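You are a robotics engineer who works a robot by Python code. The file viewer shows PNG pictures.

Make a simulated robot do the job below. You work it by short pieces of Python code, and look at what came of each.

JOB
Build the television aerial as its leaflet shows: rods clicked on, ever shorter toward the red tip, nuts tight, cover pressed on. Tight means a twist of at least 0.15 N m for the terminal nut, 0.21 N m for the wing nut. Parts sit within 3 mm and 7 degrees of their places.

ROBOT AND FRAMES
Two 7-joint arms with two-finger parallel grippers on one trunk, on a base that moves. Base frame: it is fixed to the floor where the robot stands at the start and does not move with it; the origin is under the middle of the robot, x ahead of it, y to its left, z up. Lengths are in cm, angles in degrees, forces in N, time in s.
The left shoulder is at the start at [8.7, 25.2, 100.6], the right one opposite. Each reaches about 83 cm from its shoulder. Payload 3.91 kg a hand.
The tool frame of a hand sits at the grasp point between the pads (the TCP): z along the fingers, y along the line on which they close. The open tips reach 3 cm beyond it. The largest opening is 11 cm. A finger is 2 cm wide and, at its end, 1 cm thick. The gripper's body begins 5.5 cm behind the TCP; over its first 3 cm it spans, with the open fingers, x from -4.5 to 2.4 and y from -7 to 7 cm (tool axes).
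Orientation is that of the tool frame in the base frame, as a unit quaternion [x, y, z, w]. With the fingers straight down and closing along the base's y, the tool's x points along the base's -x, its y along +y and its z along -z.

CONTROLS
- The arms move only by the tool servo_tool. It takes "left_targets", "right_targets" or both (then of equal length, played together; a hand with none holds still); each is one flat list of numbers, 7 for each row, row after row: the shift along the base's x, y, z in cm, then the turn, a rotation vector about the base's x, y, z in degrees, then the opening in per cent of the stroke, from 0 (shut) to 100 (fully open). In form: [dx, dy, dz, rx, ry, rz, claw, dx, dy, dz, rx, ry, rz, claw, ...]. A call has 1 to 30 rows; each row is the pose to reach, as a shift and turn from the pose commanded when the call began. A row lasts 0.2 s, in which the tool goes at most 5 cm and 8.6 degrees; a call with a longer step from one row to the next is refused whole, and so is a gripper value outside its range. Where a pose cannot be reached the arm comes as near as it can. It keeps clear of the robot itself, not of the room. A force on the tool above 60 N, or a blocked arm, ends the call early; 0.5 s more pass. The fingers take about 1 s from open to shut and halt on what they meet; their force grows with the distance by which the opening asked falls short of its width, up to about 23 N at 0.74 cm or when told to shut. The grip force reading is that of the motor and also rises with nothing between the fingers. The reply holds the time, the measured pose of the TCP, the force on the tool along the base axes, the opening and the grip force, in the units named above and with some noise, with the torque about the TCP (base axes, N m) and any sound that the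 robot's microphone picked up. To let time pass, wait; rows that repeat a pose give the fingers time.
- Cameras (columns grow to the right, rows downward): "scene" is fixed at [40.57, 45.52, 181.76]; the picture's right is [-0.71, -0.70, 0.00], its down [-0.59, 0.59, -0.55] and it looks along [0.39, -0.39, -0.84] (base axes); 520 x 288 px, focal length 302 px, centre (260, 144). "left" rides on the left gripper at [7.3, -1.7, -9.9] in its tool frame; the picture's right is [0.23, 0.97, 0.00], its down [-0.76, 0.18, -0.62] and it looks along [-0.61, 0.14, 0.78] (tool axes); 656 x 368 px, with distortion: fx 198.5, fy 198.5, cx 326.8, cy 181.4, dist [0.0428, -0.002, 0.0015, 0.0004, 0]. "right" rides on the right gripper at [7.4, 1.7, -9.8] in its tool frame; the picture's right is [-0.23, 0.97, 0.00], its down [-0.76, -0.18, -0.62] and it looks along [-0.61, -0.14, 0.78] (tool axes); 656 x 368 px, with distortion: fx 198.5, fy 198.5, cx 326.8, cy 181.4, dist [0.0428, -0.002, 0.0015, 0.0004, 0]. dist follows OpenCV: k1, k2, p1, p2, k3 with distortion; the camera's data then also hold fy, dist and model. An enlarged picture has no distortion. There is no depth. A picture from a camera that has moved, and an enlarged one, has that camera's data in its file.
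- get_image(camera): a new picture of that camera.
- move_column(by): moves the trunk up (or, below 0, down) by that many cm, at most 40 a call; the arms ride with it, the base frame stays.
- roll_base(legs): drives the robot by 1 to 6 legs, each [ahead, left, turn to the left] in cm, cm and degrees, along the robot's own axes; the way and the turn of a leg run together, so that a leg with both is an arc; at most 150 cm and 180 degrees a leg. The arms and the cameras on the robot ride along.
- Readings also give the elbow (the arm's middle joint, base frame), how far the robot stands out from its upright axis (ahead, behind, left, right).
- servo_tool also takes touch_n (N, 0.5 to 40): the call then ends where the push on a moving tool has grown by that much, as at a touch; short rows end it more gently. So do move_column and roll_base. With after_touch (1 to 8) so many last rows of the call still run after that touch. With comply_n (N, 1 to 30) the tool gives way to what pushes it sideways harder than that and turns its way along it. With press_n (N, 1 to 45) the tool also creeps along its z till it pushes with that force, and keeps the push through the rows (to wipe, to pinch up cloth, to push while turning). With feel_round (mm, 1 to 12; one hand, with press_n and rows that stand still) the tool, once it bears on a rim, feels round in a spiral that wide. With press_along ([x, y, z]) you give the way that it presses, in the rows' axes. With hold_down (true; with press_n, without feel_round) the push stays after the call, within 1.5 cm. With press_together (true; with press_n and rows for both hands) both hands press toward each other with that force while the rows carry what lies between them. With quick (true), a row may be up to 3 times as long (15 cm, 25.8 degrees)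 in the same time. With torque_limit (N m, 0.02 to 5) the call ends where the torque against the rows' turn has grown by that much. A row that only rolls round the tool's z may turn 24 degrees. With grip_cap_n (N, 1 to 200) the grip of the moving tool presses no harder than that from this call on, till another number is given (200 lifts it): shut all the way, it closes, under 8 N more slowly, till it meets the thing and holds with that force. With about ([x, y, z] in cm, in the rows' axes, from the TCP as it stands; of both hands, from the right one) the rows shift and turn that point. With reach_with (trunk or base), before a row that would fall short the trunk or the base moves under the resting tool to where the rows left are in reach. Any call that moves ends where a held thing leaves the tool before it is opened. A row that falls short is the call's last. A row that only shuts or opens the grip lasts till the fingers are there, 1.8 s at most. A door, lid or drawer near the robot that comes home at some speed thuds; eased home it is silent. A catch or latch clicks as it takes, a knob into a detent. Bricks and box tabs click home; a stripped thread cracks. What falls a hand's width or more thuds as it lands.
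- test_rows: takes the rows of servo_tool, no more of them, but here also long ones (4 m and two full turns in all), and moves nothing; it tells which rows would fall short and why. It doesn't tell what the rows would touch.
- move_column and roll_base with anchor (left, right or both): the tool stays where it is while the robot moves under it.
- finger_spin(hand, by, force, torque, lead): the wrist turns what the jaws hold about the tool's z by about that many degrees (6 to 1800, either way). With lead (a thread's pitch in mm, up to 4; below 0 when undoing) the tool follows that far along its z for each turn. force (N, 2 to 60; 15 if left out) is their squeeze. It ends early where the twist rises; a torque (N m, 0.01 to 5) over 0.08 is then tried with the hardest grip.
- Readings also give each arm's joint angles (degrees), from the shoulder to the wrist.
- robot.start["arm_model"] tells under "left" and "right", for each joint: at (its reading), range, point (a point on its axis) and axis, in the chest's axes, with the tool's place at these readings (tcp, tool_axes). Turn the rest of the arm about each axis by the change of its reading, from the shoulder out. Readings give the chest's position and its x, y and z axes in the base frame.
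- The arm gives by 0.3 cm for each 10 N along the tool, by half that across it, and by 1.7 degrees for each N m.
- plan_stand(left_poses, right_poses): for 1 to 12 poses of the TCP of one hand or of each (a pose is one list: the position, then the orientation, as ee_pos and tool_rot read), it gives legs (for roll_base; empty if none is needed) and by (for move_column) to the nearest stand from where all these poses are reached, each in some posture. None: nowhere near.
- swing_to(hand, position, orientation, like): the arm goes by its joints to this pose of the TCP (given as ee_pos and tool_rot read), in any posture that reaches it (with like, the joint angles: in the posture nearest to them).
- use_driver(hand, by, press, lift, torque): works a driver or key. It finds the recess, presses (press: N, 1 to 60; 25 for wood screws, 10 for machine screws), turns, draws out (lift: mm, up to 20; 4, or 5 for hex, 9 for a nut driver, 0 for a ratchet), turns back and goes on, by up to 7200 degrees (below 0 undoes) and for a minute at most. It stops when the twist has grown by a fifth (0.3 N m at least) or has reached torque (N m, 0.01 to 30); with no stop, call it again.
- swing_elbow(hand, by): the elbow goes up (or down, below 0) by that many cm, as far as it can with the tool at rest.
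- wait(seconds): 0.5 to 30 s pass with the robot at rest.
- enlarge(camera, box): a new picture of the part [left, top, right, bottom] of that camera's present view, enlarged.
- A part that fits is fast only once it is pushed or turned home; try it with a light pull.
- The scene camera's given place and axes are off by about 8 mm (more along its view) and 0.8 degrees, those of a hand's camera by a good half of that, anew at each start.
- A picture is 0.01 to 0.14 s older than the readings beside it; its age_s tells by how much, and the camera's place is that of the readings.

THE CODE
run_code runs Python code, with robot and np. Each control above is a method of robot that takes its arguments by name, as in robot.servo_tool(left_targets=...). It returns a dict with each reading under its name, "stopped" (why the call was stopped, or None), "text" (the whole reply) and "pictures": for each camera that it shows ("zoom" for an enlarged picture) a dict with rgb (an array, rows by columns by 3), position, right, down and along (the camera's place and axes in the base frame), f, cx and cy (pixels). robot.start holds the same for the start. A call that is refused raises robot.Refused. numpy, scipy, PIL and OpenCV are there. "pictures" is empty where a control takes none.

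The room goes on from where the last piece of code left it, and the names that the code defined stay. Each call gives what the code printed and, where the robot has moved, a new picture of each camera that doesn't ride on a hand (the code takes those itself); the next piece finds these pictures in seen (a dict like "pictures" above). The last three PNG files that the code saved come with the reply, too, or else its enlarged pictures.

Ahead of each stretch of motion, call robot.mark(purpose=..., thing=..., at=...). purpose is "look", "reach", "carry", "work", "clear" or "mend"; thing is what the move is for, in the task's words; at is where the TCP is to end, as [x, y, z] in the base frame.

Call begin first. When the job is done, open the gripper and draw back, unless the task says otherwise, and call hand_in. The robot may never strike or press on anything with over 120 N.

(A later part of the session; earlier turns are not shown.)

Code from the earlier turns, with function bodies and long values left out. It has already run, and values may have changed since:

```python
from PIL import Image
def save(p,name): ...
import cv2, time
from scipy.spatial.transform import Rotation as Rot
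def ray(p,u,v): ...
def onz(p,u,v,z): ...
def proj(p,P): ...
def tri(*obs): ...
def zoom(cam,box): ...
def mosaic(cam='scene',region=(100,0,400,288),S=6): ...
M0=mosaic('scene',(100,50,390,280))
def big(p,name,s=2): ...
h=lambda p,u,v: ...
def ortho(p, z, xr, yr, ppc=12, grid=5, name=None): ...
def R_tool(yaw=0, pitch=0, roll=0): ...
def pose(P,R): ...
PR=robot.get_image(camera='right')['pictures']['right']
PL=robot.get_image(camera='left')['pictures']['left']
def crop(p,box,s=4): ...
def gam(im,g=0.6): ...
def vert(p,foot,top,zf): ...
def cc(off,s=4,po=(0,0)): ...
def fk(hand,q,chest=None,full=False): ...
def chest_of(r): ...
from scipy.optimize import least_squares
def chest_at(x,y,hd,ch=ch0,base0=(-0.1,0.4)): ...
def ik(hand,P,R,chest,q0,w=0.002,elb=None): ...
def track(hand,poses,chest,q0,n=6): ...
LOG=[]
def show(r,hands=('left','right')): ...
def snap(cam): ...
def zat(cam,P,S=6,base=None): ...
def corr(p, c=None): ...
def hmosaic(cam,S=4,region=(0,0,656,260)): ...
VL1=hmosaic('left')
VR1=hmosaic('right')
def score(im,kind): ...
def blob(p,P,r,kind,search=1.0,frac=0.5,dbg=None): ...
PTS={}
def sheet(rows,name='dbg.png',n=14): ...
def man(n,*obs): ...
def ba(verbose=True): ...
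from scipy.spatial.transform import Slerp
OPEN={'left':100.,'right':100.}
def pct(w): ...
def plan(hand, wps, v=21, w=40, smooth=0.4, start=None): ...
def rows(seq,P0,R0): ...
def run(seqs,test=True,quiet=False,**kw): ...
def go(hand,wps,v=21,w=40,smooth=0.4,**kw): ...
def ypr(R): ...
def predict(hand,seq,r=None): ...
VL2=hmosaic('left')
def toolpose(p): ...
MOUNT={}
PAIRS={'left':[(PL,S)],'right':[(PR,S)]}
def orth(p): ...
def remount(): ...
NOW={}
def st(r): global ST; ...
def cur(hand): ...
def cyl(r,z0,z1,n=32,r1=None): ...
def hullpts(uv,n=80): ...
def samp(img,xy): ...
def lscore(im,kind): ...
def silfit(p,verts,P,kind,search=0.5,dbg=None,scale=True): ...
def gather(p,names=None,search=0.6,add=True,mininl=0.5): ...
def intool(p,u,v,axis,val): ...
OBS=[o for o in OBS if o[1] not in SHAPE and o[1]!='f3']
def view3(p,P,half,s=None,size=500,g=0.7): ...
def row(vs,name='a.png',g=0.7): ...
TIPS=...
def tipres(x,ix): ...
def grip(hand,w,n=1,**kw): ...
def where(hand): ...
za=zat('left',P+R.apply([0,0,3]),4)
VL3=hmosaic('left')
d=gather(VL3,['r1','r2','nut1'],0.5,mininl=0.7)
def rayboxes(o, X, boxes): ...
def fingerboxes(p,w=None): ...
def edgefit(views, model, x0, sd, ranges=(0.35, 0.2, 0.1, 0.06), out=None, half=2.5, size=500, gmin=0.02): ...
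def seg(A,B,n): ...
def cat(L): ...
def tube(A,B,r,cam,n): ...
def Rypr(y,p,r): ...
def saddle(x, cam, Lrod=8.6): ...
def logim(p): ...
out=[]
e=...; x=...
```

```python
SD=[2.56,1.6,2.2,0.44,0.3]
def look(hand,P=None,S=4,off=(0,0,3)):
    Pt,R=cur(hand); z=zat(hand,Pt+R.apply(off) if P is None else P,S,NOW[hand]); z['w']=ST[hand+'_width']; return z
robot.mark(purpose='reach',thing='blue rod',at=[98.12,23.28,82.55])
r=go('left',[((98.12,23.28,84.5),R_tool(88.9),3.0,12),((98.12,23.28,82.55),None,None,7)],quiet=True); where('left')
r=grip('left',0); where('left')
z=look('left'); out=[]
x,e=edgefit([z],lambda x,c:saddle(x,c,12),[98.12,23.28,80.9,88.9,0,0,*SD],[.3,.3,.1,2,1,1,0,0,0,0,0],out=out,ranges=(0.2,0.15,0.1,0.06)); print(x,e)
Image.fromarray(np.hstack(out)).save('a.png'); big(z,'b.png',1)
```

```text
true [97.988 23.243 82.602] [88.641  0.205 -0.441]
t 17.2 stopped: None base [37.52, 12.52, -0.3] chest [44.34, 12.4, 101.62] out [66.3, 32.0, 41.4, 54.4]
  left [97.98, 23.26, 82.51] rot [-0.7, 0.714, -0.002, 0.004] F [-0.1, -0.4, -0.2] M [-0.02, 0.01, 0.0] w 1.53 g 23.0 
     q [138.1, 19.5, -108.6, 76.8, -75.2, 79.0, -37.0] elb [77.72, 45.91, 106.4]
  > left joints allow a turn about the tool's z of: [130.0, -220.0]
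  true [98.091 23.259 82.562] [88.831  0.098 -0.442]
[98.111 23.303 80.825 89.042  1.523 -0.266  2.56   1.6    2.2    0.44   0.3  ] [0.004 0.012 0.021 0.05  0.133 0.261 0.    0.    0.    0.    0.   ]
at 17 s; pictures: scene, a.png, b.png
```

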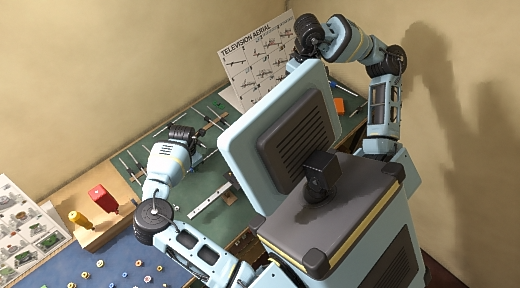

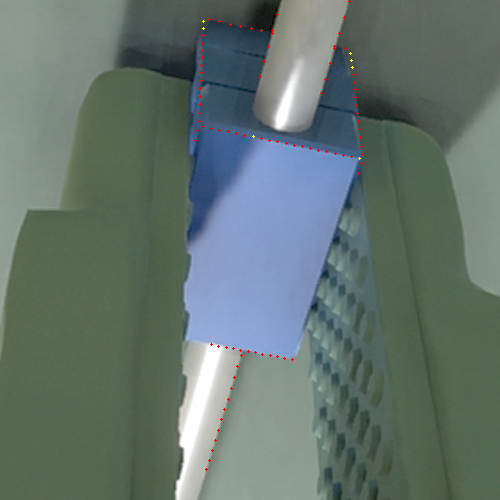

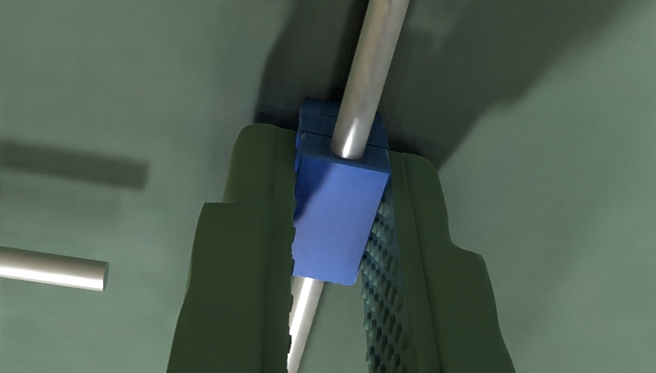

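```python
CMD={h_:cur(h_) for h_ in ('left','right')}
def plan(hand,wps,v=21,w=40,smooth=0.4,start=None):
    P0,R0=start[:2] if start else CMD[hand]; o=start[2] if start else OPEN[hand]
    T=[0];Ps=[P0];Rs=[R0];Os=[o]
    for wp in wps:
        P=np.array(wp[0],float); R=wp[1] if wp[1] is not None else Rs[-1]
        oo=pct(wp[2]) if len(wp)>2 and wp[2] is not None else Os[-1]; vv=wp[3] if len(wp)>3 else v
        dt=max(np.linalg.norm(P-Ps[-1])/vv,np.degrees((R*Rs[-1].inv()).magnitude())/w,abs(oo-Os[-1])/100,0.05)
        T.append(T[-1]+dt);Ps.append(P);Rs.append(R);Os.append(oo)
    n=max(1,int(np.ceil((T[-1]+smooth)/0.2-1e-6))); T=np.array(T)*(n*0.2-smooth)/T[-1]
    sl=Slerp(T,Rot.concatenate(Rs)); Ps=np.array(Ps); out=[]
    for k in range(1,n+1):
        ts=np.clip(k*0.2-np.linspace(0,smooth,9),0,T[-1])
        if k==n: ts[:]=T[-1]
        P=np.array([np.interp(ts,T,Ps[:,i]).mean() for i in range(3)])
        out.append((P,sl(ts).mean(),float(np.interp(ts,T,Os).mean())))
    return out
def refresh(t=0.7):
    time.sleep(t)
    for hd in ('left','right'): NOW[hd]=snap(hd)
def run(seqs,test=True,quiet=False,**kw):
    n=max(len(s) for s in seqs.values()); seqs={h_:s+[s[-1]]*(n-len(s)) for h_,s in seqs.items()}
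    if test:
        step=int(np.ceil(n/30)); idx=list(range(n-1,-1,-step))[::-1]
        t=robot.test_rows(**{h_+'_targets':rows([s[i] for i in idx],*CMD[h_]) for h_,s in seqs.items()})['text']
        if 'every row is in reach' not in t: raise RuntimeError(t)
    k=int(np.ceil(n/30)); m=int(np.ceil(n/k))
    for i in range(0,n,m):
        r=robot.servo_tool(**{h_+'_targets':rows(s[i:i+m],*CMD[h_]) for h_,s in seqs.items()},**kw)
        for h_,s in seqs.items(): OPEN[h_]=s[i:i+m][-1][2]; CMD[h_]=s[i:i+m][-1][:2]
        if r['stopped']: break
    st(r)
    if r['stopped'] or 'press_n' in kw or 'comply_n' in kw:
        for h_ in seqs: CMD[h_]=cur(h_)
    if not quiet or r['stopped']: show(r,list(seqs))
    else:
        for l in r['text'].split('\n'):
            if any(k in l for k in('sound','click','thud','short','crack')): print('  >',l)
    return r
def grip(hand,w,n=1,**kw):
    P,R=CMD[hand]; return run({hand:[(P,R,pct(w))]*n},test=False,**kw)
def where(hand):
    P,R=cur(hand); print('  true',P,ypr(R),'| true-cmd',P-CMD[hand][0],np.degrees((R*CMD[hand][1].inv()).as_rotvec()))
HELD={}
def inhand(hand,x,p=None):
    P,R=toolpose(p) if p is not None else cur(hand); return R.inv().apply(x[:3]-P),R.inv()*Rypr(*x[3:6])
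def heldpose(hand,PR=None):
    P,R=PR or cur(hand); t,Q=HELD[hand]; return np.r_[P+R.apply(t),(R*Q).as_euler('ZYX',degrees=True)]
def toolfor(hand,Pobj,Robj):
    t,Q=HELD[hand]; R=Robj*Q.inv(); return np.array(Pobj,float)-R.apply(t),R
x,e=edgefit([z],lambda x,c:saddle(x,c,12),[98.12,23.28,80.9,88.9,0,0,*SD],[.3,.3,0,2,0,0,0,0,0,0,0],ranges=(0.2,0.15,0.1,0.06)); print(x)
HELD['left']=inhand('left',x,z); print(HELD['left'][0],HELD['left'][1].as_euler('ZYX',degrees=True))
BY=np.degrees(np.arctan2(*(PTS['r2']-PTS['p6'])[1::-1])); print('boom dir',BY)
ZB=85.40
Pt,Rt=toolfor('left',[*PTS['r1'][:2],ZB+1.7+5.0],Rypr(BY+90,0,0)); print(Pt,ypr(Rt))
robot.mark(purpose='carry',thing='blue rod',at=list(Pt-[0,0,5]))
seq=plan('left',[((98.1,23.3,90),None,None,16),((92,23.7,94.5),R_tool(115),None),(Pt,Rt,None)])
print(len(seq),predict('left',seq)[-1][0])
r=run({'left':seq}); where('left'); refresh(); where('left')
z=look('left',None,3,off=(0,0,5)); big(z,'a.png')
```

```text
[98.126 23.225 80.9   88.771  0.     0.     2.56   1.6    2.2    0.44   0.3  ]
[ 0.036 -0.023  1.662] [-179.941   -0.099 -179.558]
boom dir 88.84474261514272
[81.187 24.371 93.762] [178.904   0.098  -0.442]
16 [ 165.748   30.791 -114.563  114.813  -59.182   76.096   71.59 ]
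t 20.9 stopped: None base [37.52, 12.52, -0.3] chest [44.3, 12.4, 101.8] out [54.1, 32.0, 48.0, 54.5]
  left [81.24, 24.37, 93.78] rot [1.0, -0.007, -0.003, -0.004] F [0.1, 0.5, -0.8] M [0.03, 0.02, 0.04] w 1.52 g 22.6 
     q [151.6, 34.1, -98.4, 114.5, -67.6, 87.6, 77.5] elb [72.55, 54.1, 113.39]
  > left joints allow a turn about the tool's z of: [250.0, -100.0]
  true [81.341 24.351 93.711] [179.147   0.22   -0.489] | true-cmd [ 0.154 -0.019 -0.05 ] [0.049 0.121 0.243]
  true [81.341 24.351 93.711] [179.147   0.22   -0.489] | true-cmd [ 0.154 -0.019 -0.05 ] [0.049 0.121 0.243]
at 21 s; pictures: scene, a.png
```

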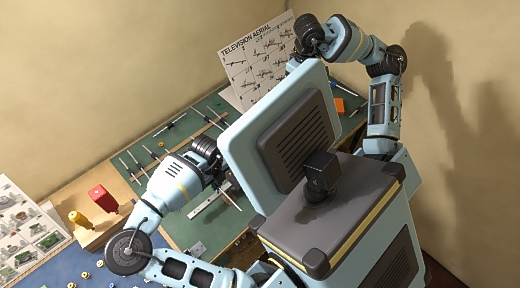

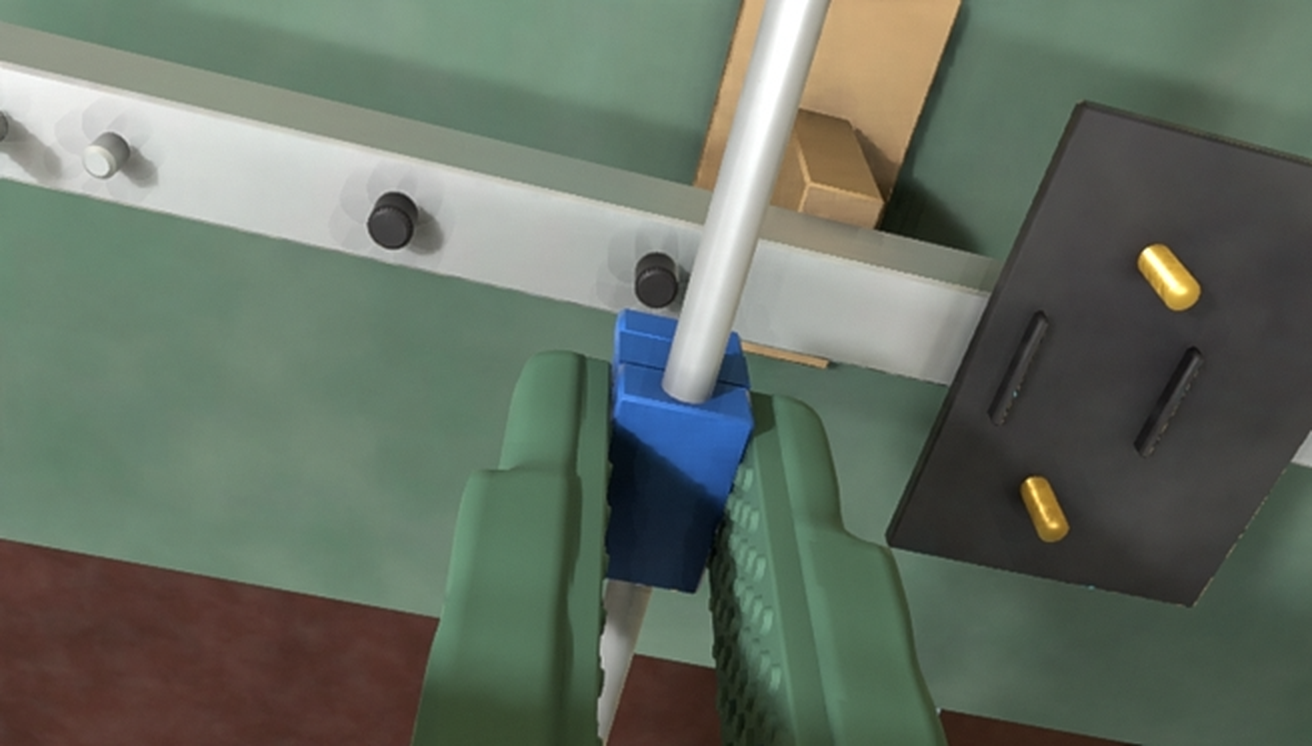

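```python
z6=look('left',None,6,off=(0,0,5))
got,d=gather(z,['r1','r2'],0.4,add=False); got2,d2=gather(z6,['r1'],0.4,add=False)
for o in got+got2: print(o[1],onz(corr(o[0]),o[2],o[3],PTS[o[1]][2]),PTS[o[1]])
out=[]
x0=heldpose('left'); x,e=edgefit([z6],lambda x,c:saddle(x,c,12),[*x0,*SD],[.1,.1,0.02,1,0.5,0.5,0,0,0,0,0],out=out,ranges=(0.15,0.1,0.06)); print(x0,x[:6])
Image.fromarray(np.hstack(out)).save('a.png'); sheet([d,d2],n=5)
print([ (np.array(r[ 'left_ee_pos'])-toolpose(dict(p))[0]).round(2) for p,r in PAIRS['left']])
print(fk('left',ST['left_joint angles'],chest_of(ST))[0])
```

```text
r1 [81.334 24.406 85.712] [81.221 24.406 85.712]
r2 [81.387 28.6   85.667] [81.326 28.606 85.667]
r1 [81.334 24.404 85.712] [81.221 24.406 85.712]
[ 81.371  24.389  92.049 179.088  -0.122  -0.047] [ 81.346  24.4    92.059 178.954   1.19   -0.826]
Traceback (most recent call last):
  File "code31", line 8, in <module>
    print([ (np.array(r[ 'left_ee_pos'])-toolpose(dict(p))[0]).round(2) for p,r in PAIRS['left']])
                                         ~~~~~~~~^^^^^^^^^
  File "code21", line 5, in toolpose
    Rc,tc=MOUNT[p['cam']]; Rt=A@Rc.T; return np.array(p['position'])-Rt@tc,Rot.from_matrix(Rt)
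                ~^^^^^^^
KeyError: 'cam'
at 21 s; pictures: a.png, dbg.png
```

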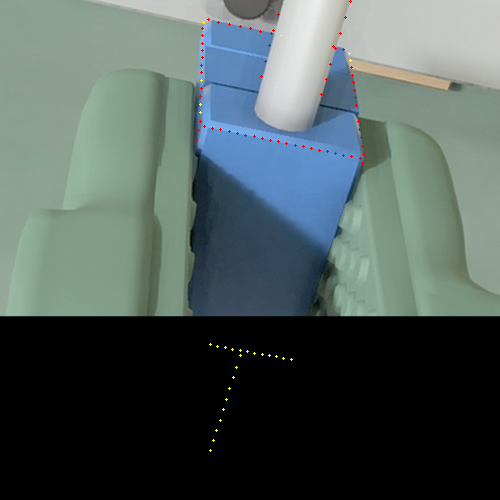

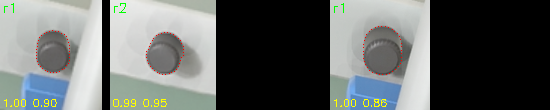

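```python
PL['cam']='left';PR['cam']='right'
P,R=CMD['left']; Pseat=P+[-0.02,0.01,-5.0]
seq=plan('left',[(Pseat+[0,0,0.85],None,None,10)])
r=run({'left':seq},quiet=True); where('left')
seq=[(Pseat+[0,0,dz],R,0) for dz in (0.65,0.45,0.3,0.15,0.0,-0.15)]
r=run({'left':seq},touch_n=4); where('left'); print('above seat',cur('left')[0]-Pseat)
z=look('left',None,4,off=(0,0,3.5)); big(z,'a.png')
```

```text
true [81.009 24.157 89.641] [179.017   0.239  -0.48 ] | true-cmd [-0.158 -0.224  0.03 ] [0.041 0.14  0.113]
t 23.4 stopped: stopped in row 3 (left hand): the force on the tool changed by as much as was asked; the commanded pose now lies on the row's line, as far along as the tool got base [37.52, 12.52, -0.3] chest [44.29, 12.4, 101.8] out [53.9, 32.0, 48.3, 54.5]
  left [81.01, 24.54, 89.36] rot [1.0, -0.008, -0.003, -0.004] F [-0.1, 0.9, 0.3] M [0.0, 0.01, 0.04] w 1.52 g 22.8 
     q [147.4, 34.5, -100.9, 117.4, -72.9, 84.0, 79.4] elb [73.26, 54.08, 110.92]
  > left joints allow a turn about the tool's z of: [250.0, -100.0]
  > stopped in row 3 (left hand): the force on the tool changed by as much as was asked; the commanded pose now lies on the row's line, as far along as the tool got
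  true [81.146 24.457 89.419] [179.001   0.253  -0.423] | true-cmd [0. 0. 0.] [0. 0. 0.]
above seat [-0.021  0.076  0.657]
at 23 s; pictures: scene, a.png
```

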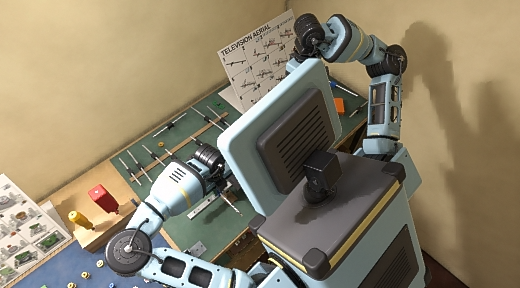

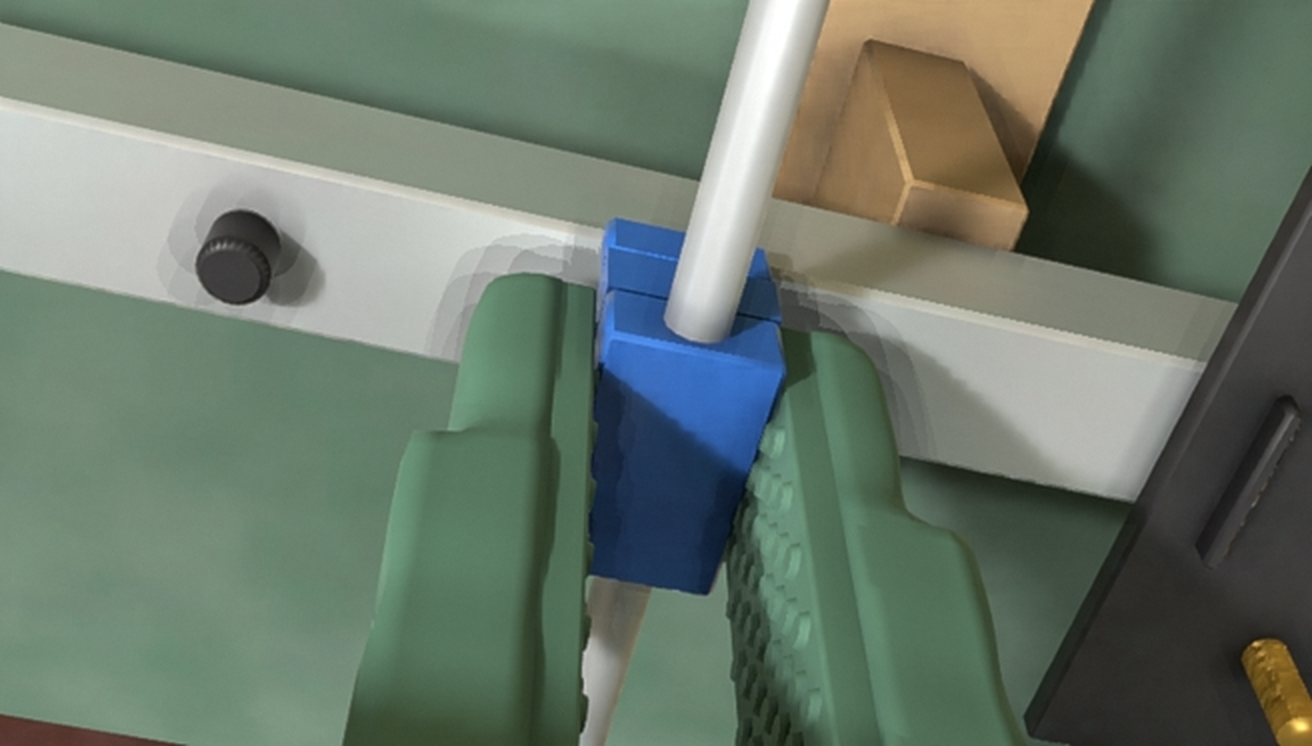

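```python
def boom(x,cam,y0=-3.5,y1=5.5,pg=(0,4.2)):
    # x: point on the top centre line (peg foot), yaw, width, height
    R=Rypr(x[3],0,0); W,H=x[4:6]; c=R.inv().apply(cam-x[:3]); S_=[]
    for s in (-1,1): S_+=[seg((y0,s*W/2,0),(y1,s*W/2,0),50),seg((y0,s*W/2,-H),(y1,s*W/2,-H),30)]
    X,T=cat(S_); boxes=[(x[:3]+R.apply([0,0,-H/2]),R,(50,W/2-0.01,H/2-0.01))]
    return x[:3]+R.apply(X),R.apply(T),boxes
def withbox(model,boxes):
    def m(x,c):
        X,T,B=model(x,c); return X,T,B+boxes
    return m
def sadbox(x): R=Rypr(*x[3:6]); return [(x[:3]+R.apply([0,0,-1.1]),R,(1.35,0.87,1.15)),(x[:3]+R.apply([0,0,-0.44]),R,(13,0.38,0.38))]
out=[]
x0=heldpose('left',toolpose(z)); xs,e=edgefit([z],lambda x,c:saddle(x,c,12),[*x0,*SD],[.1,.1,0.02,1,0.5,0.5,0,0,0,0,0],out=out,ranges=(0.15,0.1,0.06)); print(x0,xs[:6])
xb,e=edgefit([z],withbox(boom,sadbox(xs)),[81.22,24.4,ZB,88.85,1.8,1.6],[.2,0,0,1,.1,.1],out=out,half=5,ranges=(0.25,0.15,0.1,0.06)); print(xb,e)
got,d=gather(z,['r2'],0.4,add=False)
for o in got: print(o[1],onz(corr(o[0]),o[2],o[3],PTS[o[1]][2]),PTS[o[1]])
Image.fromarray(np.hstack(out)).save('a.png')
print([ (np.array(r[ 'left_ee_pos'])-toolpose(p)[0]).round(2).tolist() for p,r in PAIRS['left']])
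print([ (np.array(r[ 'right_ee_pos'])).round(2).tolist() for p,r in PAIRS['right']])
print([ (toolpose(p)[0]).round(2).tolist() for p,r in PAIRS['right']])
print([r['chest position'] for r in LOG])
```

```text
[ 81.176  24.492  87.757 178.942  -0.154   0.019] [ 81.183  24.45   87.715 178.931  -0.51   -0.877]
[81.354 24.4   85.4   88.843  1.782  1.633] [0.002 0.    0.    0.029 0.004 0.008]
r2 [81.35  28.619 85.667] [81.326 28.606 85.667]
[[-0.16, -0.01, -0.02], [-0.04, -0.04, 0.05], [-0.06, -0.01, 0.04], [0.04, -0.03, -0.05], [0.03, -0.03, -0.05], [0.01, 0.08, 0.09], [0.01, 0.08, 0.09], [-0.18, -0.04, 0.05], [-0.02, -0.0, -0.06], [-0.14, -0.02, -0.04], [-0.09, -0.01, 0.08], [0.05, 0.21, -0.12], [-0.14, 0.08, -0.06]]
[[42.87, -25.48, 112.67], [79.94, -13.01, 112.69], [79.93, -13.0, 112.71], [79.92, -13.01, 112.72], [79.93, -13.0, 112.71], [79.92, -13.0, 112.71], [79.93, -13.0, 112.71], [79.93, -12.99, 112.71], [79.92, -13.0, 112.7], [79.93, -13.01, 112.71], [79.94, -13.0, 112.69], [79.92, -13.0, 112.71], [79.93, -13.0, 112.71]]
[[42.77, -25.41, 112.66], [79.95, -13.02, 112.69], [79.93, -13.01, 112.71], [79.93, -13.01, 112.72], [79.93, -13.01, 112.71], [79.92, -13.0, 112.71], [79.93, -13.01, 112.7], [79.94, -12.99, 112.71], [79.93, -13.01, 112.7], [79.94, -13.01, 112.7], [79.95, -13.0, 112.69], [79.93, -13.0, 112.71], [79.93, -13.01, 112.71]]
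[[44.2, 12.5, 101.72], [44.19, 12.51, 101.74], [44.2, 12.51, 101.67], [44.2, 12.51, 101.67], [44.39, 12.48, 101.61], [44.4, 12.48, 101.61], [44.4, 12.49, 101.59], [44.33, 12.39, 101.63], [44.34, 12.4, 101.62], [44.3, 12.4, 101.8], [44.29, 12.4, 101.8], [44.29, 12.4, 101.8]]
at 23 s; pictures: a.png
```

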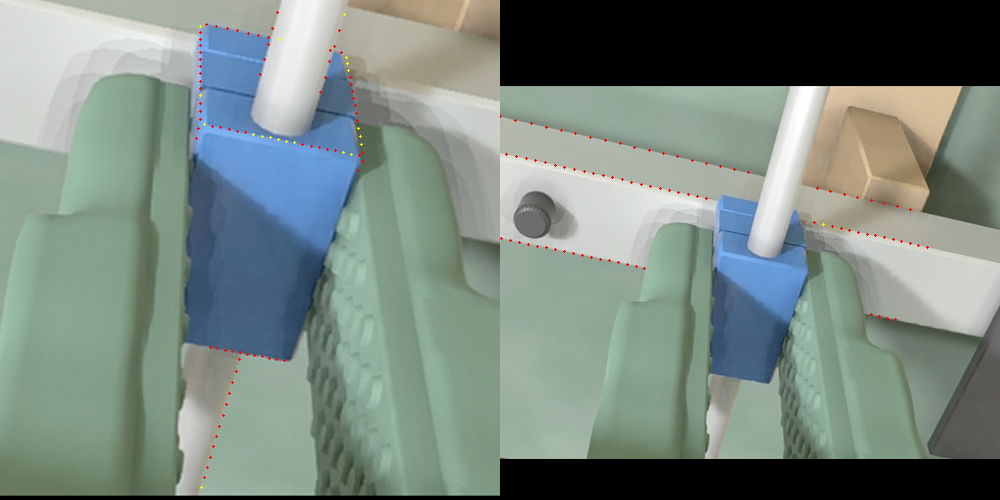

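```python
for i in range(2):
    r=robot.wait(seconds=0.5); p=snap('left'); print(r['time_s'],r['left_ee_pos'],toolpose(p)[0],r['left_ft_force'])
st(r); where('left')
PAIRS['left']=PAIRS['left'][-1:]; PAIRS['right']=PAIRS['right'][2:]; remount(); print(MOUNT)
OBS.extend(got); OBS.extend(got2)
zc=look('left',None,2,off=(0,0,3.5)); d=gather(zc,['r2'],0.4)
sd=ba()
for n in ('p1','r1','r2','s1','s2','pl4','wing'): print(n,PTS[n],sd[n])
big(zc,'a.png')
```

```text
23.9 [81.01, 24.54, 89.36] [81.147 24.458 89.418] [-0.7, 0.2, 0.9]
24.4 [81.01, 24.53, 89.36] [81.147 24.459 89.418] [1.1, 0.5, 0.5]
  true [81.137 24.464 89.414] [179.001   0.254  -0.433] | true-cmd [-0.009  0.007 -0.005] [ 0.01   0.002 -0.   ]
{'left': (array([[ 0.225, -0.764, -0.605],
       [ 0.974,  0.175,  0.142],
       [-0.002, -0.621,  0.784]]), array([ 7.526, -1.631, -9.993])), 'right': (array([[-0.229, -0.762, -0.606],
       [ 0.973, -0.179, -0.142],
       [-0.   , -0.622,  0.783]]), array([ 7.132,  1.618, -9.847]))}
left [-0.334 -0.11  -0.43   0.368  0.271  0.056] sd [0.03  0.042 0.047 0.063 0.062 0.06 ]
right [ 0.119  0.177  0.556 -0.284  0.14  -0.084] sd [0.038 0.052 0.056 0.097 0.075 0.071]
scene [ 0.516  0.004 -0.343  0.418 -0.111 -0.411] sd [0.159 0.227 0.12  0.115 0.081 0.057]
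rms 0.0162075356092873 worst [('right', 'wing', array([-0.003, -0.066])), ('left', 'f4', array([-0.049, -0.058])), ('scene', 'cf2', array([ 0.014, -0.053])), ('left', 'b1', array([0.017, 0.051])), ('right', 'b1', array([-0.049,  0.008]))]
pose dev [0.025 0.02  0.02  0.059 0.033 0.02 ]
p1 [80.947  8.982 85.683] [0.021 0.025 0.064]
r1 [81.251 24.448 85.667] [0.021 0.021 0.072]
r2 [81.34  28.655 85.665] [0.025 0.022 0.066]
s1 [83.297 16.927 86.443] [0.022 0.025 0.069]
s2 [78.931 16.994 86.382] [0.038 0.028 0.131]
pl4 [85.081 12.735 85.663] [0.022 0.026 0.066]
wing [87.157  9.64  79.624] [0.024 0.028 0.074]
at 24 s; pictures: scene, a.png
```

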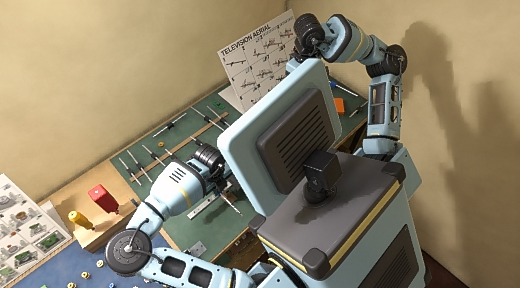

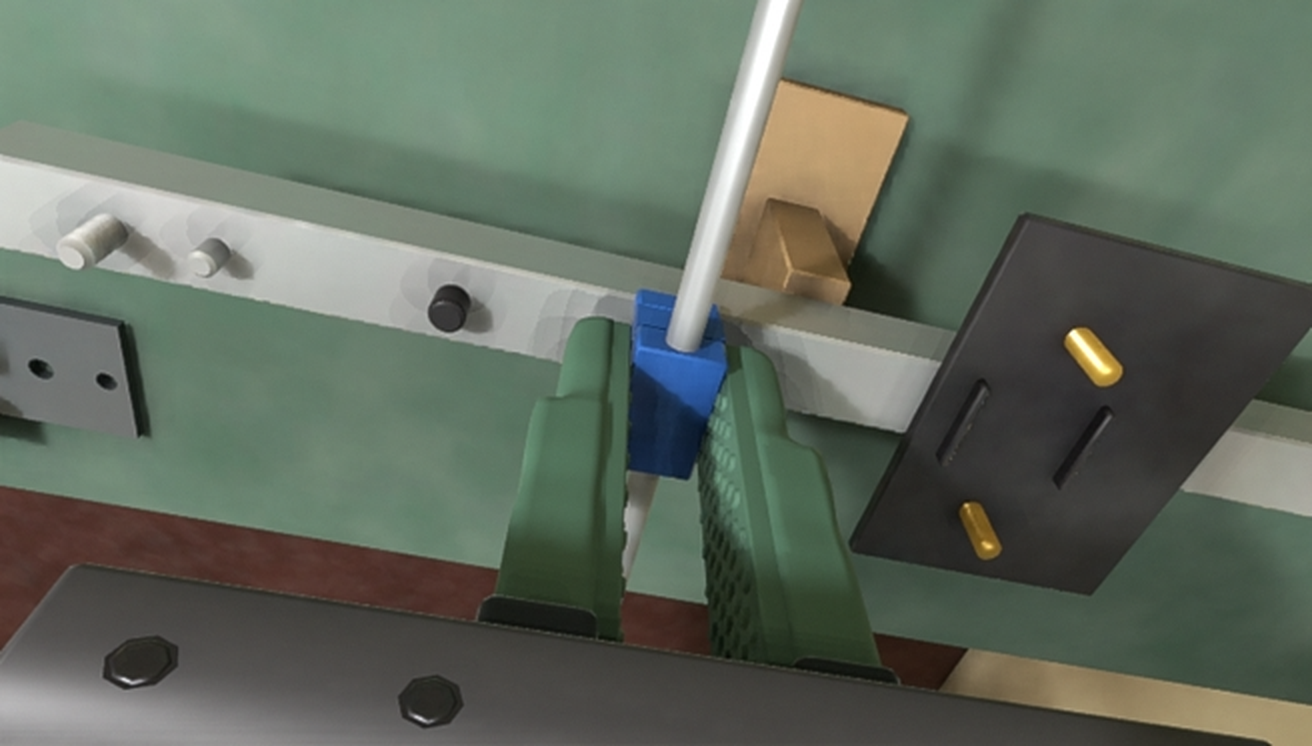

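```python
import inspect
def viewdev(p):
    os_=[o for o in OBS if o[0]['cam']==p['cam'] and np.allclose(o[0]['position'],p['position']) and o[1] not in('b1','b2','tip')]
    e=[onz(corr(o[0]),o[2],o[3],PTS[o[1]][2])-PTS[o[1]] for o in os_]
    return len(e),np.mean(e,0)[:2],np.std(e,0)[:2]
zc1=zc
man('pl4',h(zc,1022,222)); man('pl2',h(zc,1091,593)); man('pl1',h(zc,852,549))
OBS[-2:]=[(zc,'pl1',*OBS[-2][2:]),(zc,'pl2',*OBS[-1][2:])]
OBS[-3]=(zc,'pl3',*OBS[-3][2:])
for o in OBS[-3:]: print(o[1],onz(corr(o[0]),o[2],o[3],PTS['pl4'][2]),PTS[o[1]])
for V in (VL1,VL2,VL3,got2[0][0],zc): print(toolpose(V)[0],viewdev(V))
for L in LOG:
    print(L['time_s'],L['left_ee_pos'],fk('left',L['left_joint angles'],chest_of(L))[0])
```

```text
pl3 [85.126 19.024 85.663] [85.189 18.956 85.641]
pl1 [77.003 12.892 85.663] [76.99  12.897 85.632]
pl2 [77.14  19.124 85.663] [77.117 19.053 85.59 ]
[ 80.032  19.788 113.985] (23, array([-0.021, -0.063]), array([0.02 , 0.016]))
[87.093 10.148 91.486] (7, array([-0.008,  0.005]), array([0.007, 0.011]))
[98.109 23.481 87.892] (2, array([0.029, 0.016]), array([0.005, 0.002]))
[81.196 24.448 93.637] (1, array([0.029, 0.004]), array([0., 0.]))
[81.01 24.53 89.36] (5, array([-0.033,  0.021]), array([0.02 , 0.031]))
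2.8 [79.85, 19.82, 114.09] [ 79.753  19.94  114.087]
6.8 [87.02, 9.98, 91.58] [86.903  9.948 91.501]
8.6 [87.06, 9.61, 82.07] [86.981  9.584 82.063]
9.1 [87.07, 9.62, 82.05] [86.982  9.585 82.058]
12.6 [89.54, 37.62, 82.2] [89.609 37.55  82.267]
13.1 [89.54, 37.62, 82.19] [89.587 37.554 82.191]
15.2 [97.86, 23.3, 88.0] [98.005 23.236 88.015]
16.6 [97.98, 23.26, 82.53] [98.049 23.097 82.568]
17.2 [97.98, 23.26, 82.51] [98.057 23.108 82.545]
20.9 [81.24, 24.37, 93.78] [81.316 24.286 93.796]
22.3 [81.05, 24.37, 89.52] [81.061 24.237 89.578]
23.4 [81.01, 24.54, 89.36] [81.104 24.384 89.404]
24.4 [81.01, 24.53, 89.36] [81.114 24.384 89.404]
at 24 s; pictures: none, as the robot has not moved
```

```python
def nominal(sg,t):
    a=np.radians(13.17); b=np.radians(38.55)
    al=np.array([-np.sin(b)*np.cos(a),sg*np.sin(b)*np.sin(a),np.cos(b)]); rt=np.array([sg*np.sin(a),np.cos(a),0]); dn=np.cross(al,rt)
    return np.array([rt,dn,al]).T,np.array(t)
MOUNT={'left':nominal(1,(7.31,-1.71,-9.88)),'right':nominal(-1,(7.36,1.72,-9.82))}; print(MOUNT)
def remount(): pass
sd=ba()
for n in ('p1','p2','p10','r1','r2','s1','s2','pl4','wing','b2'): print(n,PTS[n],sd[n])
for p,u,v,s,w in TIPS: print(p['cam'],intool(p,u,v,2,3.0),s*w/2)
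ZB=np.mean([PTS[n][2] for n in('p1','p2','r1','r2')])-0.3; print(ZB)
z=look('left',None,4,off=(0,0,3.0))
x0=np.r_[81.18,24.47,87.74,178.9,0,0]; xs,e=edgefit([z],lambda x,c:saddle(x,c,12),[*x0,*SD],[.1,.1,0.02,1,0.2,0.2,0,0,0,0,0],ranges=(0.15,0.1,0.06)); print(xs[:6])
HELD['left']=inhand('left',xs,z); print(HELD['left'][0])
got,d=gather(z,['r2'],0.4,add=False); o=got[0]; dv=onz(corr(o[0]),o[2],o[3],PTS['r2'][2])-PTS['r2']; print(dv,'peg r1 in this view',PTS['r1']+dv)
```

```text
{'left': (array([[ 0.228, -0.761, -0.607],
       [ 0.974,  0.178,  0.142],
       [ 0.   , -0.623,  0.782]]), array([ 7.31, -1.71, -9.88])), 'right': (array([[-0.228, -0.761, -0.607],
       [ 0.974, -0.178, -0.142],
       [ 0.   , -0.623,  0.782]]), array([ 7.36,  1.72, -9.82]))}
left [-0.234 -0.138 -0.455  0.361  0.137  0.008] sd [0.027 0.033 0.033 0.063 0.059 0.056]
right [ 0.119  0.55   0.655  0.095  0.025 -0.142] sd [0.031 0.043 0.043 0.091 0.072 0.067]
scene [ 0.333  0.095 -0.416  0.487 -0.002 -0.44 ] sd [0.153 0.223 0.111 0.112 0.078 0.055]
rms 0.015955614455515688 worst [('right', 'b1', array([-0.008,  0.064])), ('left', 'f4', array([-0.046, -0.057])), ('left', 'cf2', array([ 0.037, -0.056])), ('left', 'b1', array([0.055, 0.016])), ('left', 'Jend1', array([-0.052,  0.042]))]
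pose dev [0.017 0.024 0.017 0.056 0.028 0.022]
p1 [80.96   8.93  85.685] [0.021 0.024 0.049]
p2 [80.883  4.837 85.682] [0.022 0.024 0.049]
p10 [ 80.262 -27.94   85.627] [0.062 0.099 0.164]
r1 [81.269 24.417 85.671] [0.022 0.021 0.059]
r2 [81.351 28.614 85.646] [0.024 0.02  0.051]
s1 [83.321 16.89  86.43 ] [0.022 0.024 0.056]
s2 [78.932 16.964 86.401] [0.037 0.028 0.122]
pl4 [85.086 12.686 85.656] [0.022 0.024 0.052]
wing [87.167  9.582 79.613] [0.023 0.027 0.059]
b2 [ 87.807 -50.869  79.72 ] [0.203 0.278 0.267]
left [ 0.904 -5.562  3.   ] -5.48
left [0.951 5.54  3.   ] 5.48
right [ 0.936 -5.546  3.   ] -5.495
right [0.957 5.567 3.   ] 5.495
left [ 0.921 -2.371  3.   ] -2.305
left [0.935 2.395 3.   ] 2.305
85.37099499096155
[ 81.186  24.463  87.698 178.985  -0.199  -0.19 ]
[-0.056  0.     1.756]
[0.005 0.021 0.   ] peg r1 in this view [81.274 24.438 85.671]
at 24 s; pictures: 267_zoom.png
```

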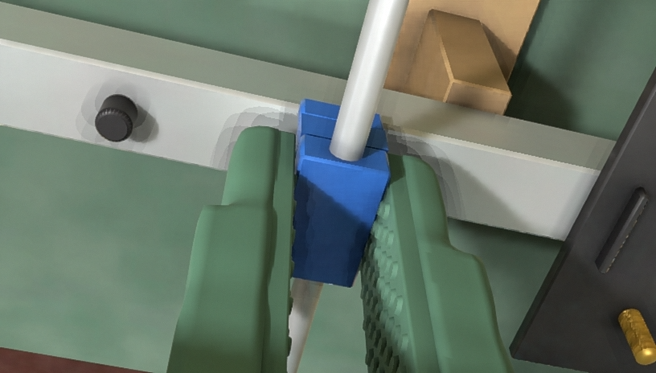

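```python
CMD['left']=cur('left'); CMD['right']=cur('right')
P,R=CMD['left']; P=P+[0.09,-0.025,0]
robot.mark(purpose='work',thing='blue rod',at=list(P-[0,0,0.65]))
seq=[(P+[0,0,dz],R,0) for dz in (0.0,-0.15,-0.3,-0.45,-0.6,-0.75,-0.9)]
r=run({'left':seq},touch_n=10); where('left'); print(heldpose('left'))
z=look('left',None,4,off=(0,0,3.0)); big(z,'a.png',1)
```

```text
t 26.1 stopped: stopped in row 6 (left hand): the force on the tool changed by as much as was asked; the commanded pose now lies on the row's line, as far along as the tool got base [37.52, 12.52, -0.3] chest [44.29, 12.4, 101.79] out [53.9, 32.0, 48.3, 54.5]
  left [81.15, 24.31, 89.52] rot [1.0, -0.009, 0.001, -0.002] F [0.9, -0.9, 0.6] M [-0.03, -0.03, -0.01] w 1.52 g 22.7 
     q [147.3, 34.4, -100.7, 117.5, -73.3, 83.9, 79.6] elb [73.27, 54.05, 110.94]
  > left joints allow a turn about the tool's z of: [250.0, -100.0]
  > stopped in row 6 (left hand): the force on the tool changed by as much as was asked; the commanded pose now lies on the row's line, as far along as the tool got
  true [81.248 24.352 89.351] [179.002  -0.151  -0.318] | true-cmd [0. 0. 0.] [0. 0. 0.]
[ 81.197  24.362  87.596 179.058   0.144  -0.138]
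at 26 s; pictures: scene, a.png
```

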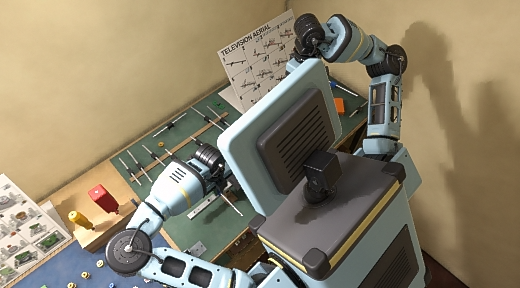

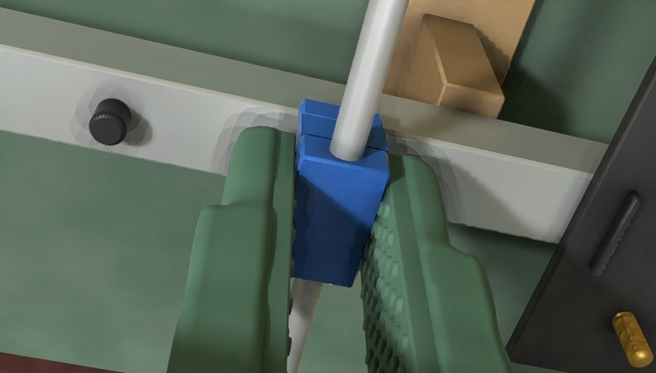

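```python
def check(hand,names,S=4,sdz=0.02):
    z=look(hand,None,S,off=(0,0,3.0)); out=[]
    x0=heldpose(hand); xs,e=edgefit([z],lambda x,c:saddle(x,c,8.6),[*x0,*SD],[.1,.1,sdz,1,0.2,0.2,0,0,0,0,0],out=out,ranges=(0.15,0.1,0.06),size=400); print('saddle',xs[:6],'expected',x0)
    for n in names:
        zz=look(hand,PTS[n],6); got,d=gather(zz,[n],0.4,add=False)
        for o in got: print(n,'seen-known',onz(corr(o[0]),o[2],o[3],PTS[n][2])-PTS[n])
    return z,xs,out
z,xs,out=check('left',['r2','p1'])
xb,e=edgefit([z],withbox(boom,sadbox(xs)),[81.27,24.4,ZB,88.85,1.8,1.6],[.2,0,0,1,.1,.1],out=out,half=3,size=400,ranges=(0.25,0.15,0.1,0.06)); print(xb)
z6=look('left',None,6,off=(0,0,2.5)); Image.fromarray(gam(z6['rgb'],0.7)).resize((1312,746),Image.LANCZOS).save('b.png')
Image.fromarray(np.hstack(out)).save('a.png')
```

```text
saddle [ 81.186  24.356  87.572 179.048   0.004  -0.339] expected [ 81.197  24.362  87.596 179.058   0.144  -0.138]
r2 seen-known [-0.027  0.005  0.   ]
p1 seen-known [0.053 0.193 0.   ]
[81.332 24.4   85.371 88.934  1.773  1.624]
at 26 s; pictures: b.png, a.png
```

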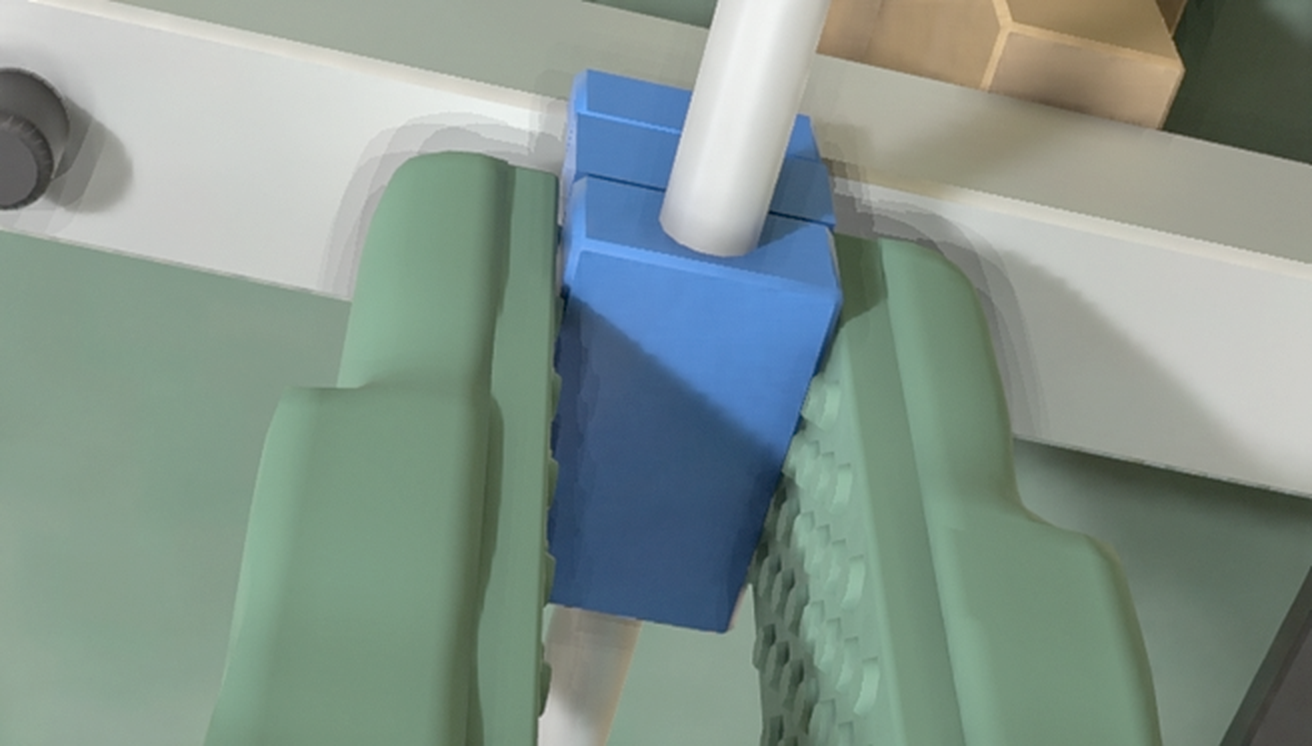

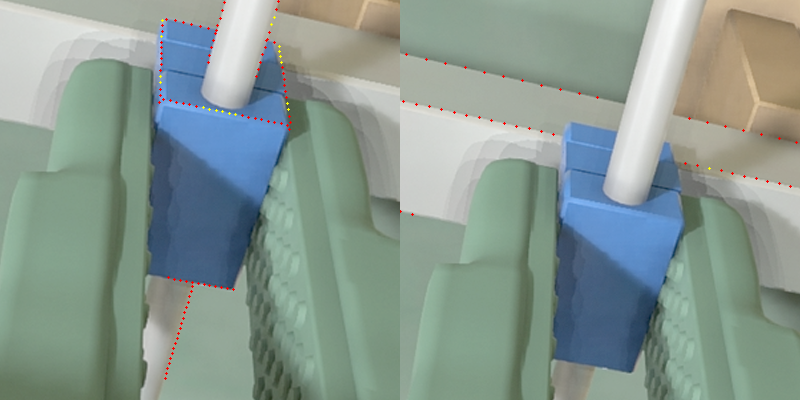

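```python
P,R=CMD['left']
r=run({'left':[(P+[0.10,0.05,0.05],R,0)]},test=False); where('left'); print(heldpose('left'))
P,R=CMD['left']
r=run({'left':[(P,R,0)]*2},test=False,press_n=22,feel_round=3); where('left'); print(heldpose('left'))
z,xs,out=check('left',['r2'],sdz=0.15); big(z,'a.png',1)
```

```text
t 26.6 stopped: None base [37.52, 12.52, -0.3] chest [44.3, 12.4, 101.8] out [54.0, 32.0, 48.3, 54.5]
  left [81.22, 24.33, 89.38] rot [1.0, -0.009, 0.001, -0.002] F [-0.4, -0.7, 0.1] M [-0.03, 0.01, -0.04] w 1.52 g 23.2 
     q [147.3, 34.5, -100.8, 117.4, -73.3, 83.9, 79.4] elb [73.21, 53.98, 110.91]
  > left joints allow a turn about the tool's z of: [250.0, -100.0]
  true [81.369 24.354 89.342] [178.847  -0.063  -0.33 ] | true-cmd [ 0.021 -0.048 -0.059] [ 0.014  0.088 -0.155]
[ 81.315  24.365  87.587 178.902   0.056  -0.151]
t 28.6 stopped: stopped in row 2 (left hand): it sank and bears again, or is held from two sides; the commanded pose is now the measured one base [37.52, 12.51, -0.3] chest [44.27, 12.38, 101.79] out [54.1, 32.0, 48.4, 54.5]
  left [81.4, 24.5, 88.67] rot [1.0, -0.008, -0.001, -0.001] F [-1.7, -2.5, 0.4] M [-0.07, 0.1, 0.01] w 1.52 g 23.2 
     q [146.4, 34.6, -101.0, 117.5, -74.1, 83.5, 79.5] elb [73.02, 54.05, 110.45]
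  > left joints allow a turn about the tool's z of: [250.0, -100.0]
  > the left tool went since the first touch: [0.01, 0.0, -0.08]
  > heard: snap
  > stopped in row 2 (left hand): it sank and bears again, or is held from two sides; the commanded pose is now the measured one
  true [81.337 24.329 88.796] [179.043   0.093  -0.212] | true-cmd [0. 0. 0.] [0. 0. 0.]
[ 81.278  24.336  87.04  179.098  -0.1    -0.033]
saddle [ 81.258  24.328  87.007 179.103  -0.261  -0.238] expected [ 81.278  24.336  87.04  179.098  -0.1    -0.033]
r2 seen-known [-0.122 -0.071  0.   ]
at 29 s; pictures: scene, a.png
```

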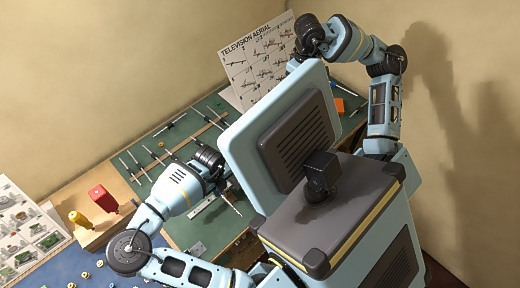

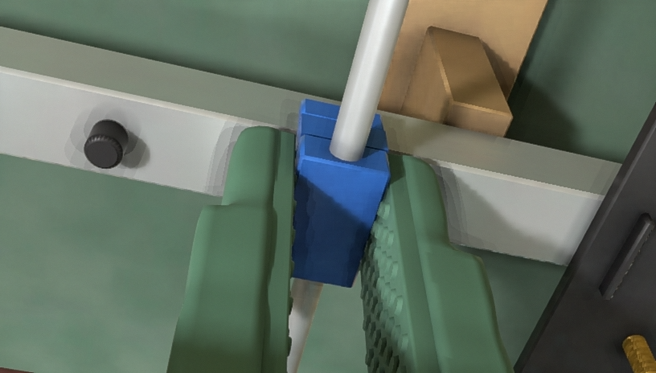

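```python
zc2=look('left',None,2,off=(0,0,3.5))
def shift2(pa,pb,P,half=1.2):
    A=ortho(corr(pa),P[2],(P[0]-half,P[0]+half),(P[1]-half,P[1]+half),50,0); B=ortho(corr(pb),P[2],(P[0]-half-.5,P[0]+half+.5),(P[1]-half-.5,P[1]+half+.5),50,0)
    m=cv2.matchTemplate(B.astype(np.float32),A.astype(np.float32),cv2.TM_CCOEFF_NORMED); j,i=np.unravel_index(m.argmax(),m.shape)
    return np.array([-(j-25)/50,-(i-25)/50]),round(float(m.max()),2)
for n,P in [('bracket (mat)',(73.4,40.0,79.0)),('bracket corner',(75.3,39.2,79.0)),('stud',(81.45,34.8,85.9)),('r2',PTS['r2']),('s1',PTS['s1']),('s2',PTS['s2']),('pl3',PTS['pl3']),('table edge',(66.5,30,78.7))]:
    print(n,shift2(zc1,zc2,np.array(P)))
big(zc2,'a.png')
```

```text
bracket (mat) (array([-0.16, -0.08]), 0.99)
bracket corner (array([-0.16, -0.08]), 0.98)
stud (array([-0.18, -0.5 ]), 0.66)
r2 (array([-0.12, -0.1 ]), 0.99)
s1 (array([-0.08, -0.12]), 0.99)
s2 (array([-0.12, -0.16]), 0.96)
pl3 (array([-0.06, -0.12]), 0.98)
table edge (array([-0.1 ,  0.22]), 0.62)
at 29 s; pictures: a.png
```

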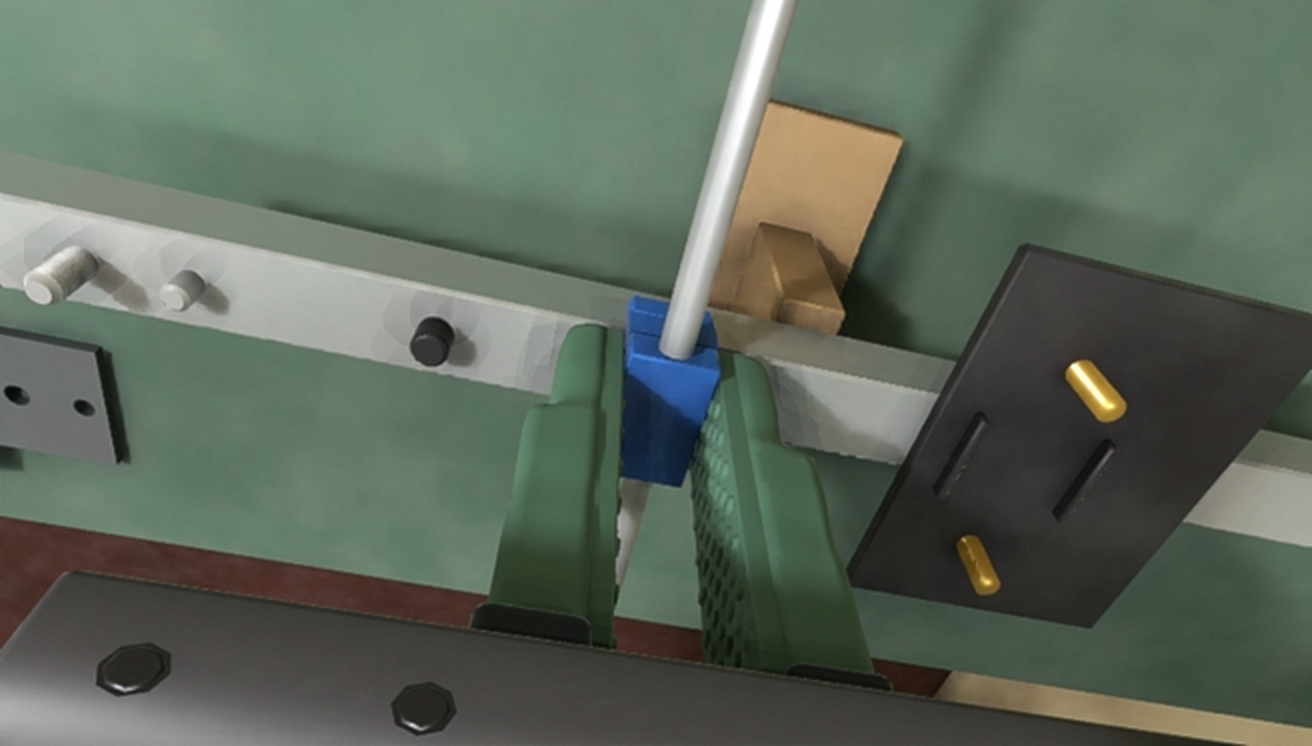

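```python
P,R=CMD['left']
r=run({'left':[(P+[0,0,dz],R,0) for dz in (0.1,0.2,0.3,0.4)]},test=False,touch_n=4); where('left')
z,xs,out=check('left',['r2'],sdz=0.15)
zc3=look('left',None,2,off=(0,0,3.5))
for n,P in [('bracket (mat)',(73.4,40.0,79.0)),('r2',PTS['r2']),('s1',PTS['s1']),('pl3',PTS['pl3'])]: print(n,shift2(zc2,zc3,np.array(P)))
```

```text
t 29.9 stopped: stopped in row 4 (left hand): the force on the tool changed by as much as was asked; the commanded pose now lies on the row's line, as far along as the tool got base [37.52, 12.52, -0.3] chest [44.3, 12.41, 101.8] out [54.0, 32.0, 48.4, 54.5]
  left [81.39, 24.5, 88.67] rot [1.0, -0.008, 0.0, -0.002] F [0.2, 0.7, -0.3] M [-0.02, 0.09, 0.0] w 1.52 g 23.1 
     q [146.3, 34.6, -100.9, 117.5, -74.2, 83.6, 79.6] elb [73.56, 54.03, 110.38]
  > left joints allow a turn about the tool's z of: [250.0, -100.0]
  > stopped in row 4 (left hand): the force on the tool changed by as much as was asked; the commanded pose now lies on the row's line, as far along as the tool got
  true [81.331 24.327 88.792] [179.057   0.074  -0.266] | true-cmd [0. 0. 0.] [0. 0. 0.]
saddle [ 81.25   24.328  87.    179.125  -0.217  -0.283] expected [ 81.273  24.336  87.036 179.112  -0.081  -0.087]
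r2 seen-known [-0.123 -0.071  0.   ]
bracket (mat) (array([0., 0.]), 1.0)
r2 (array([0., 0.]), 1.0)
s1 (array([0., 0.]), 1.0)
pl3 (array([0., 0.]), 1.0)
at 30 s; pictures: scene, 291_zoom.png, 292_zoom.png, 293_zoom.png
```

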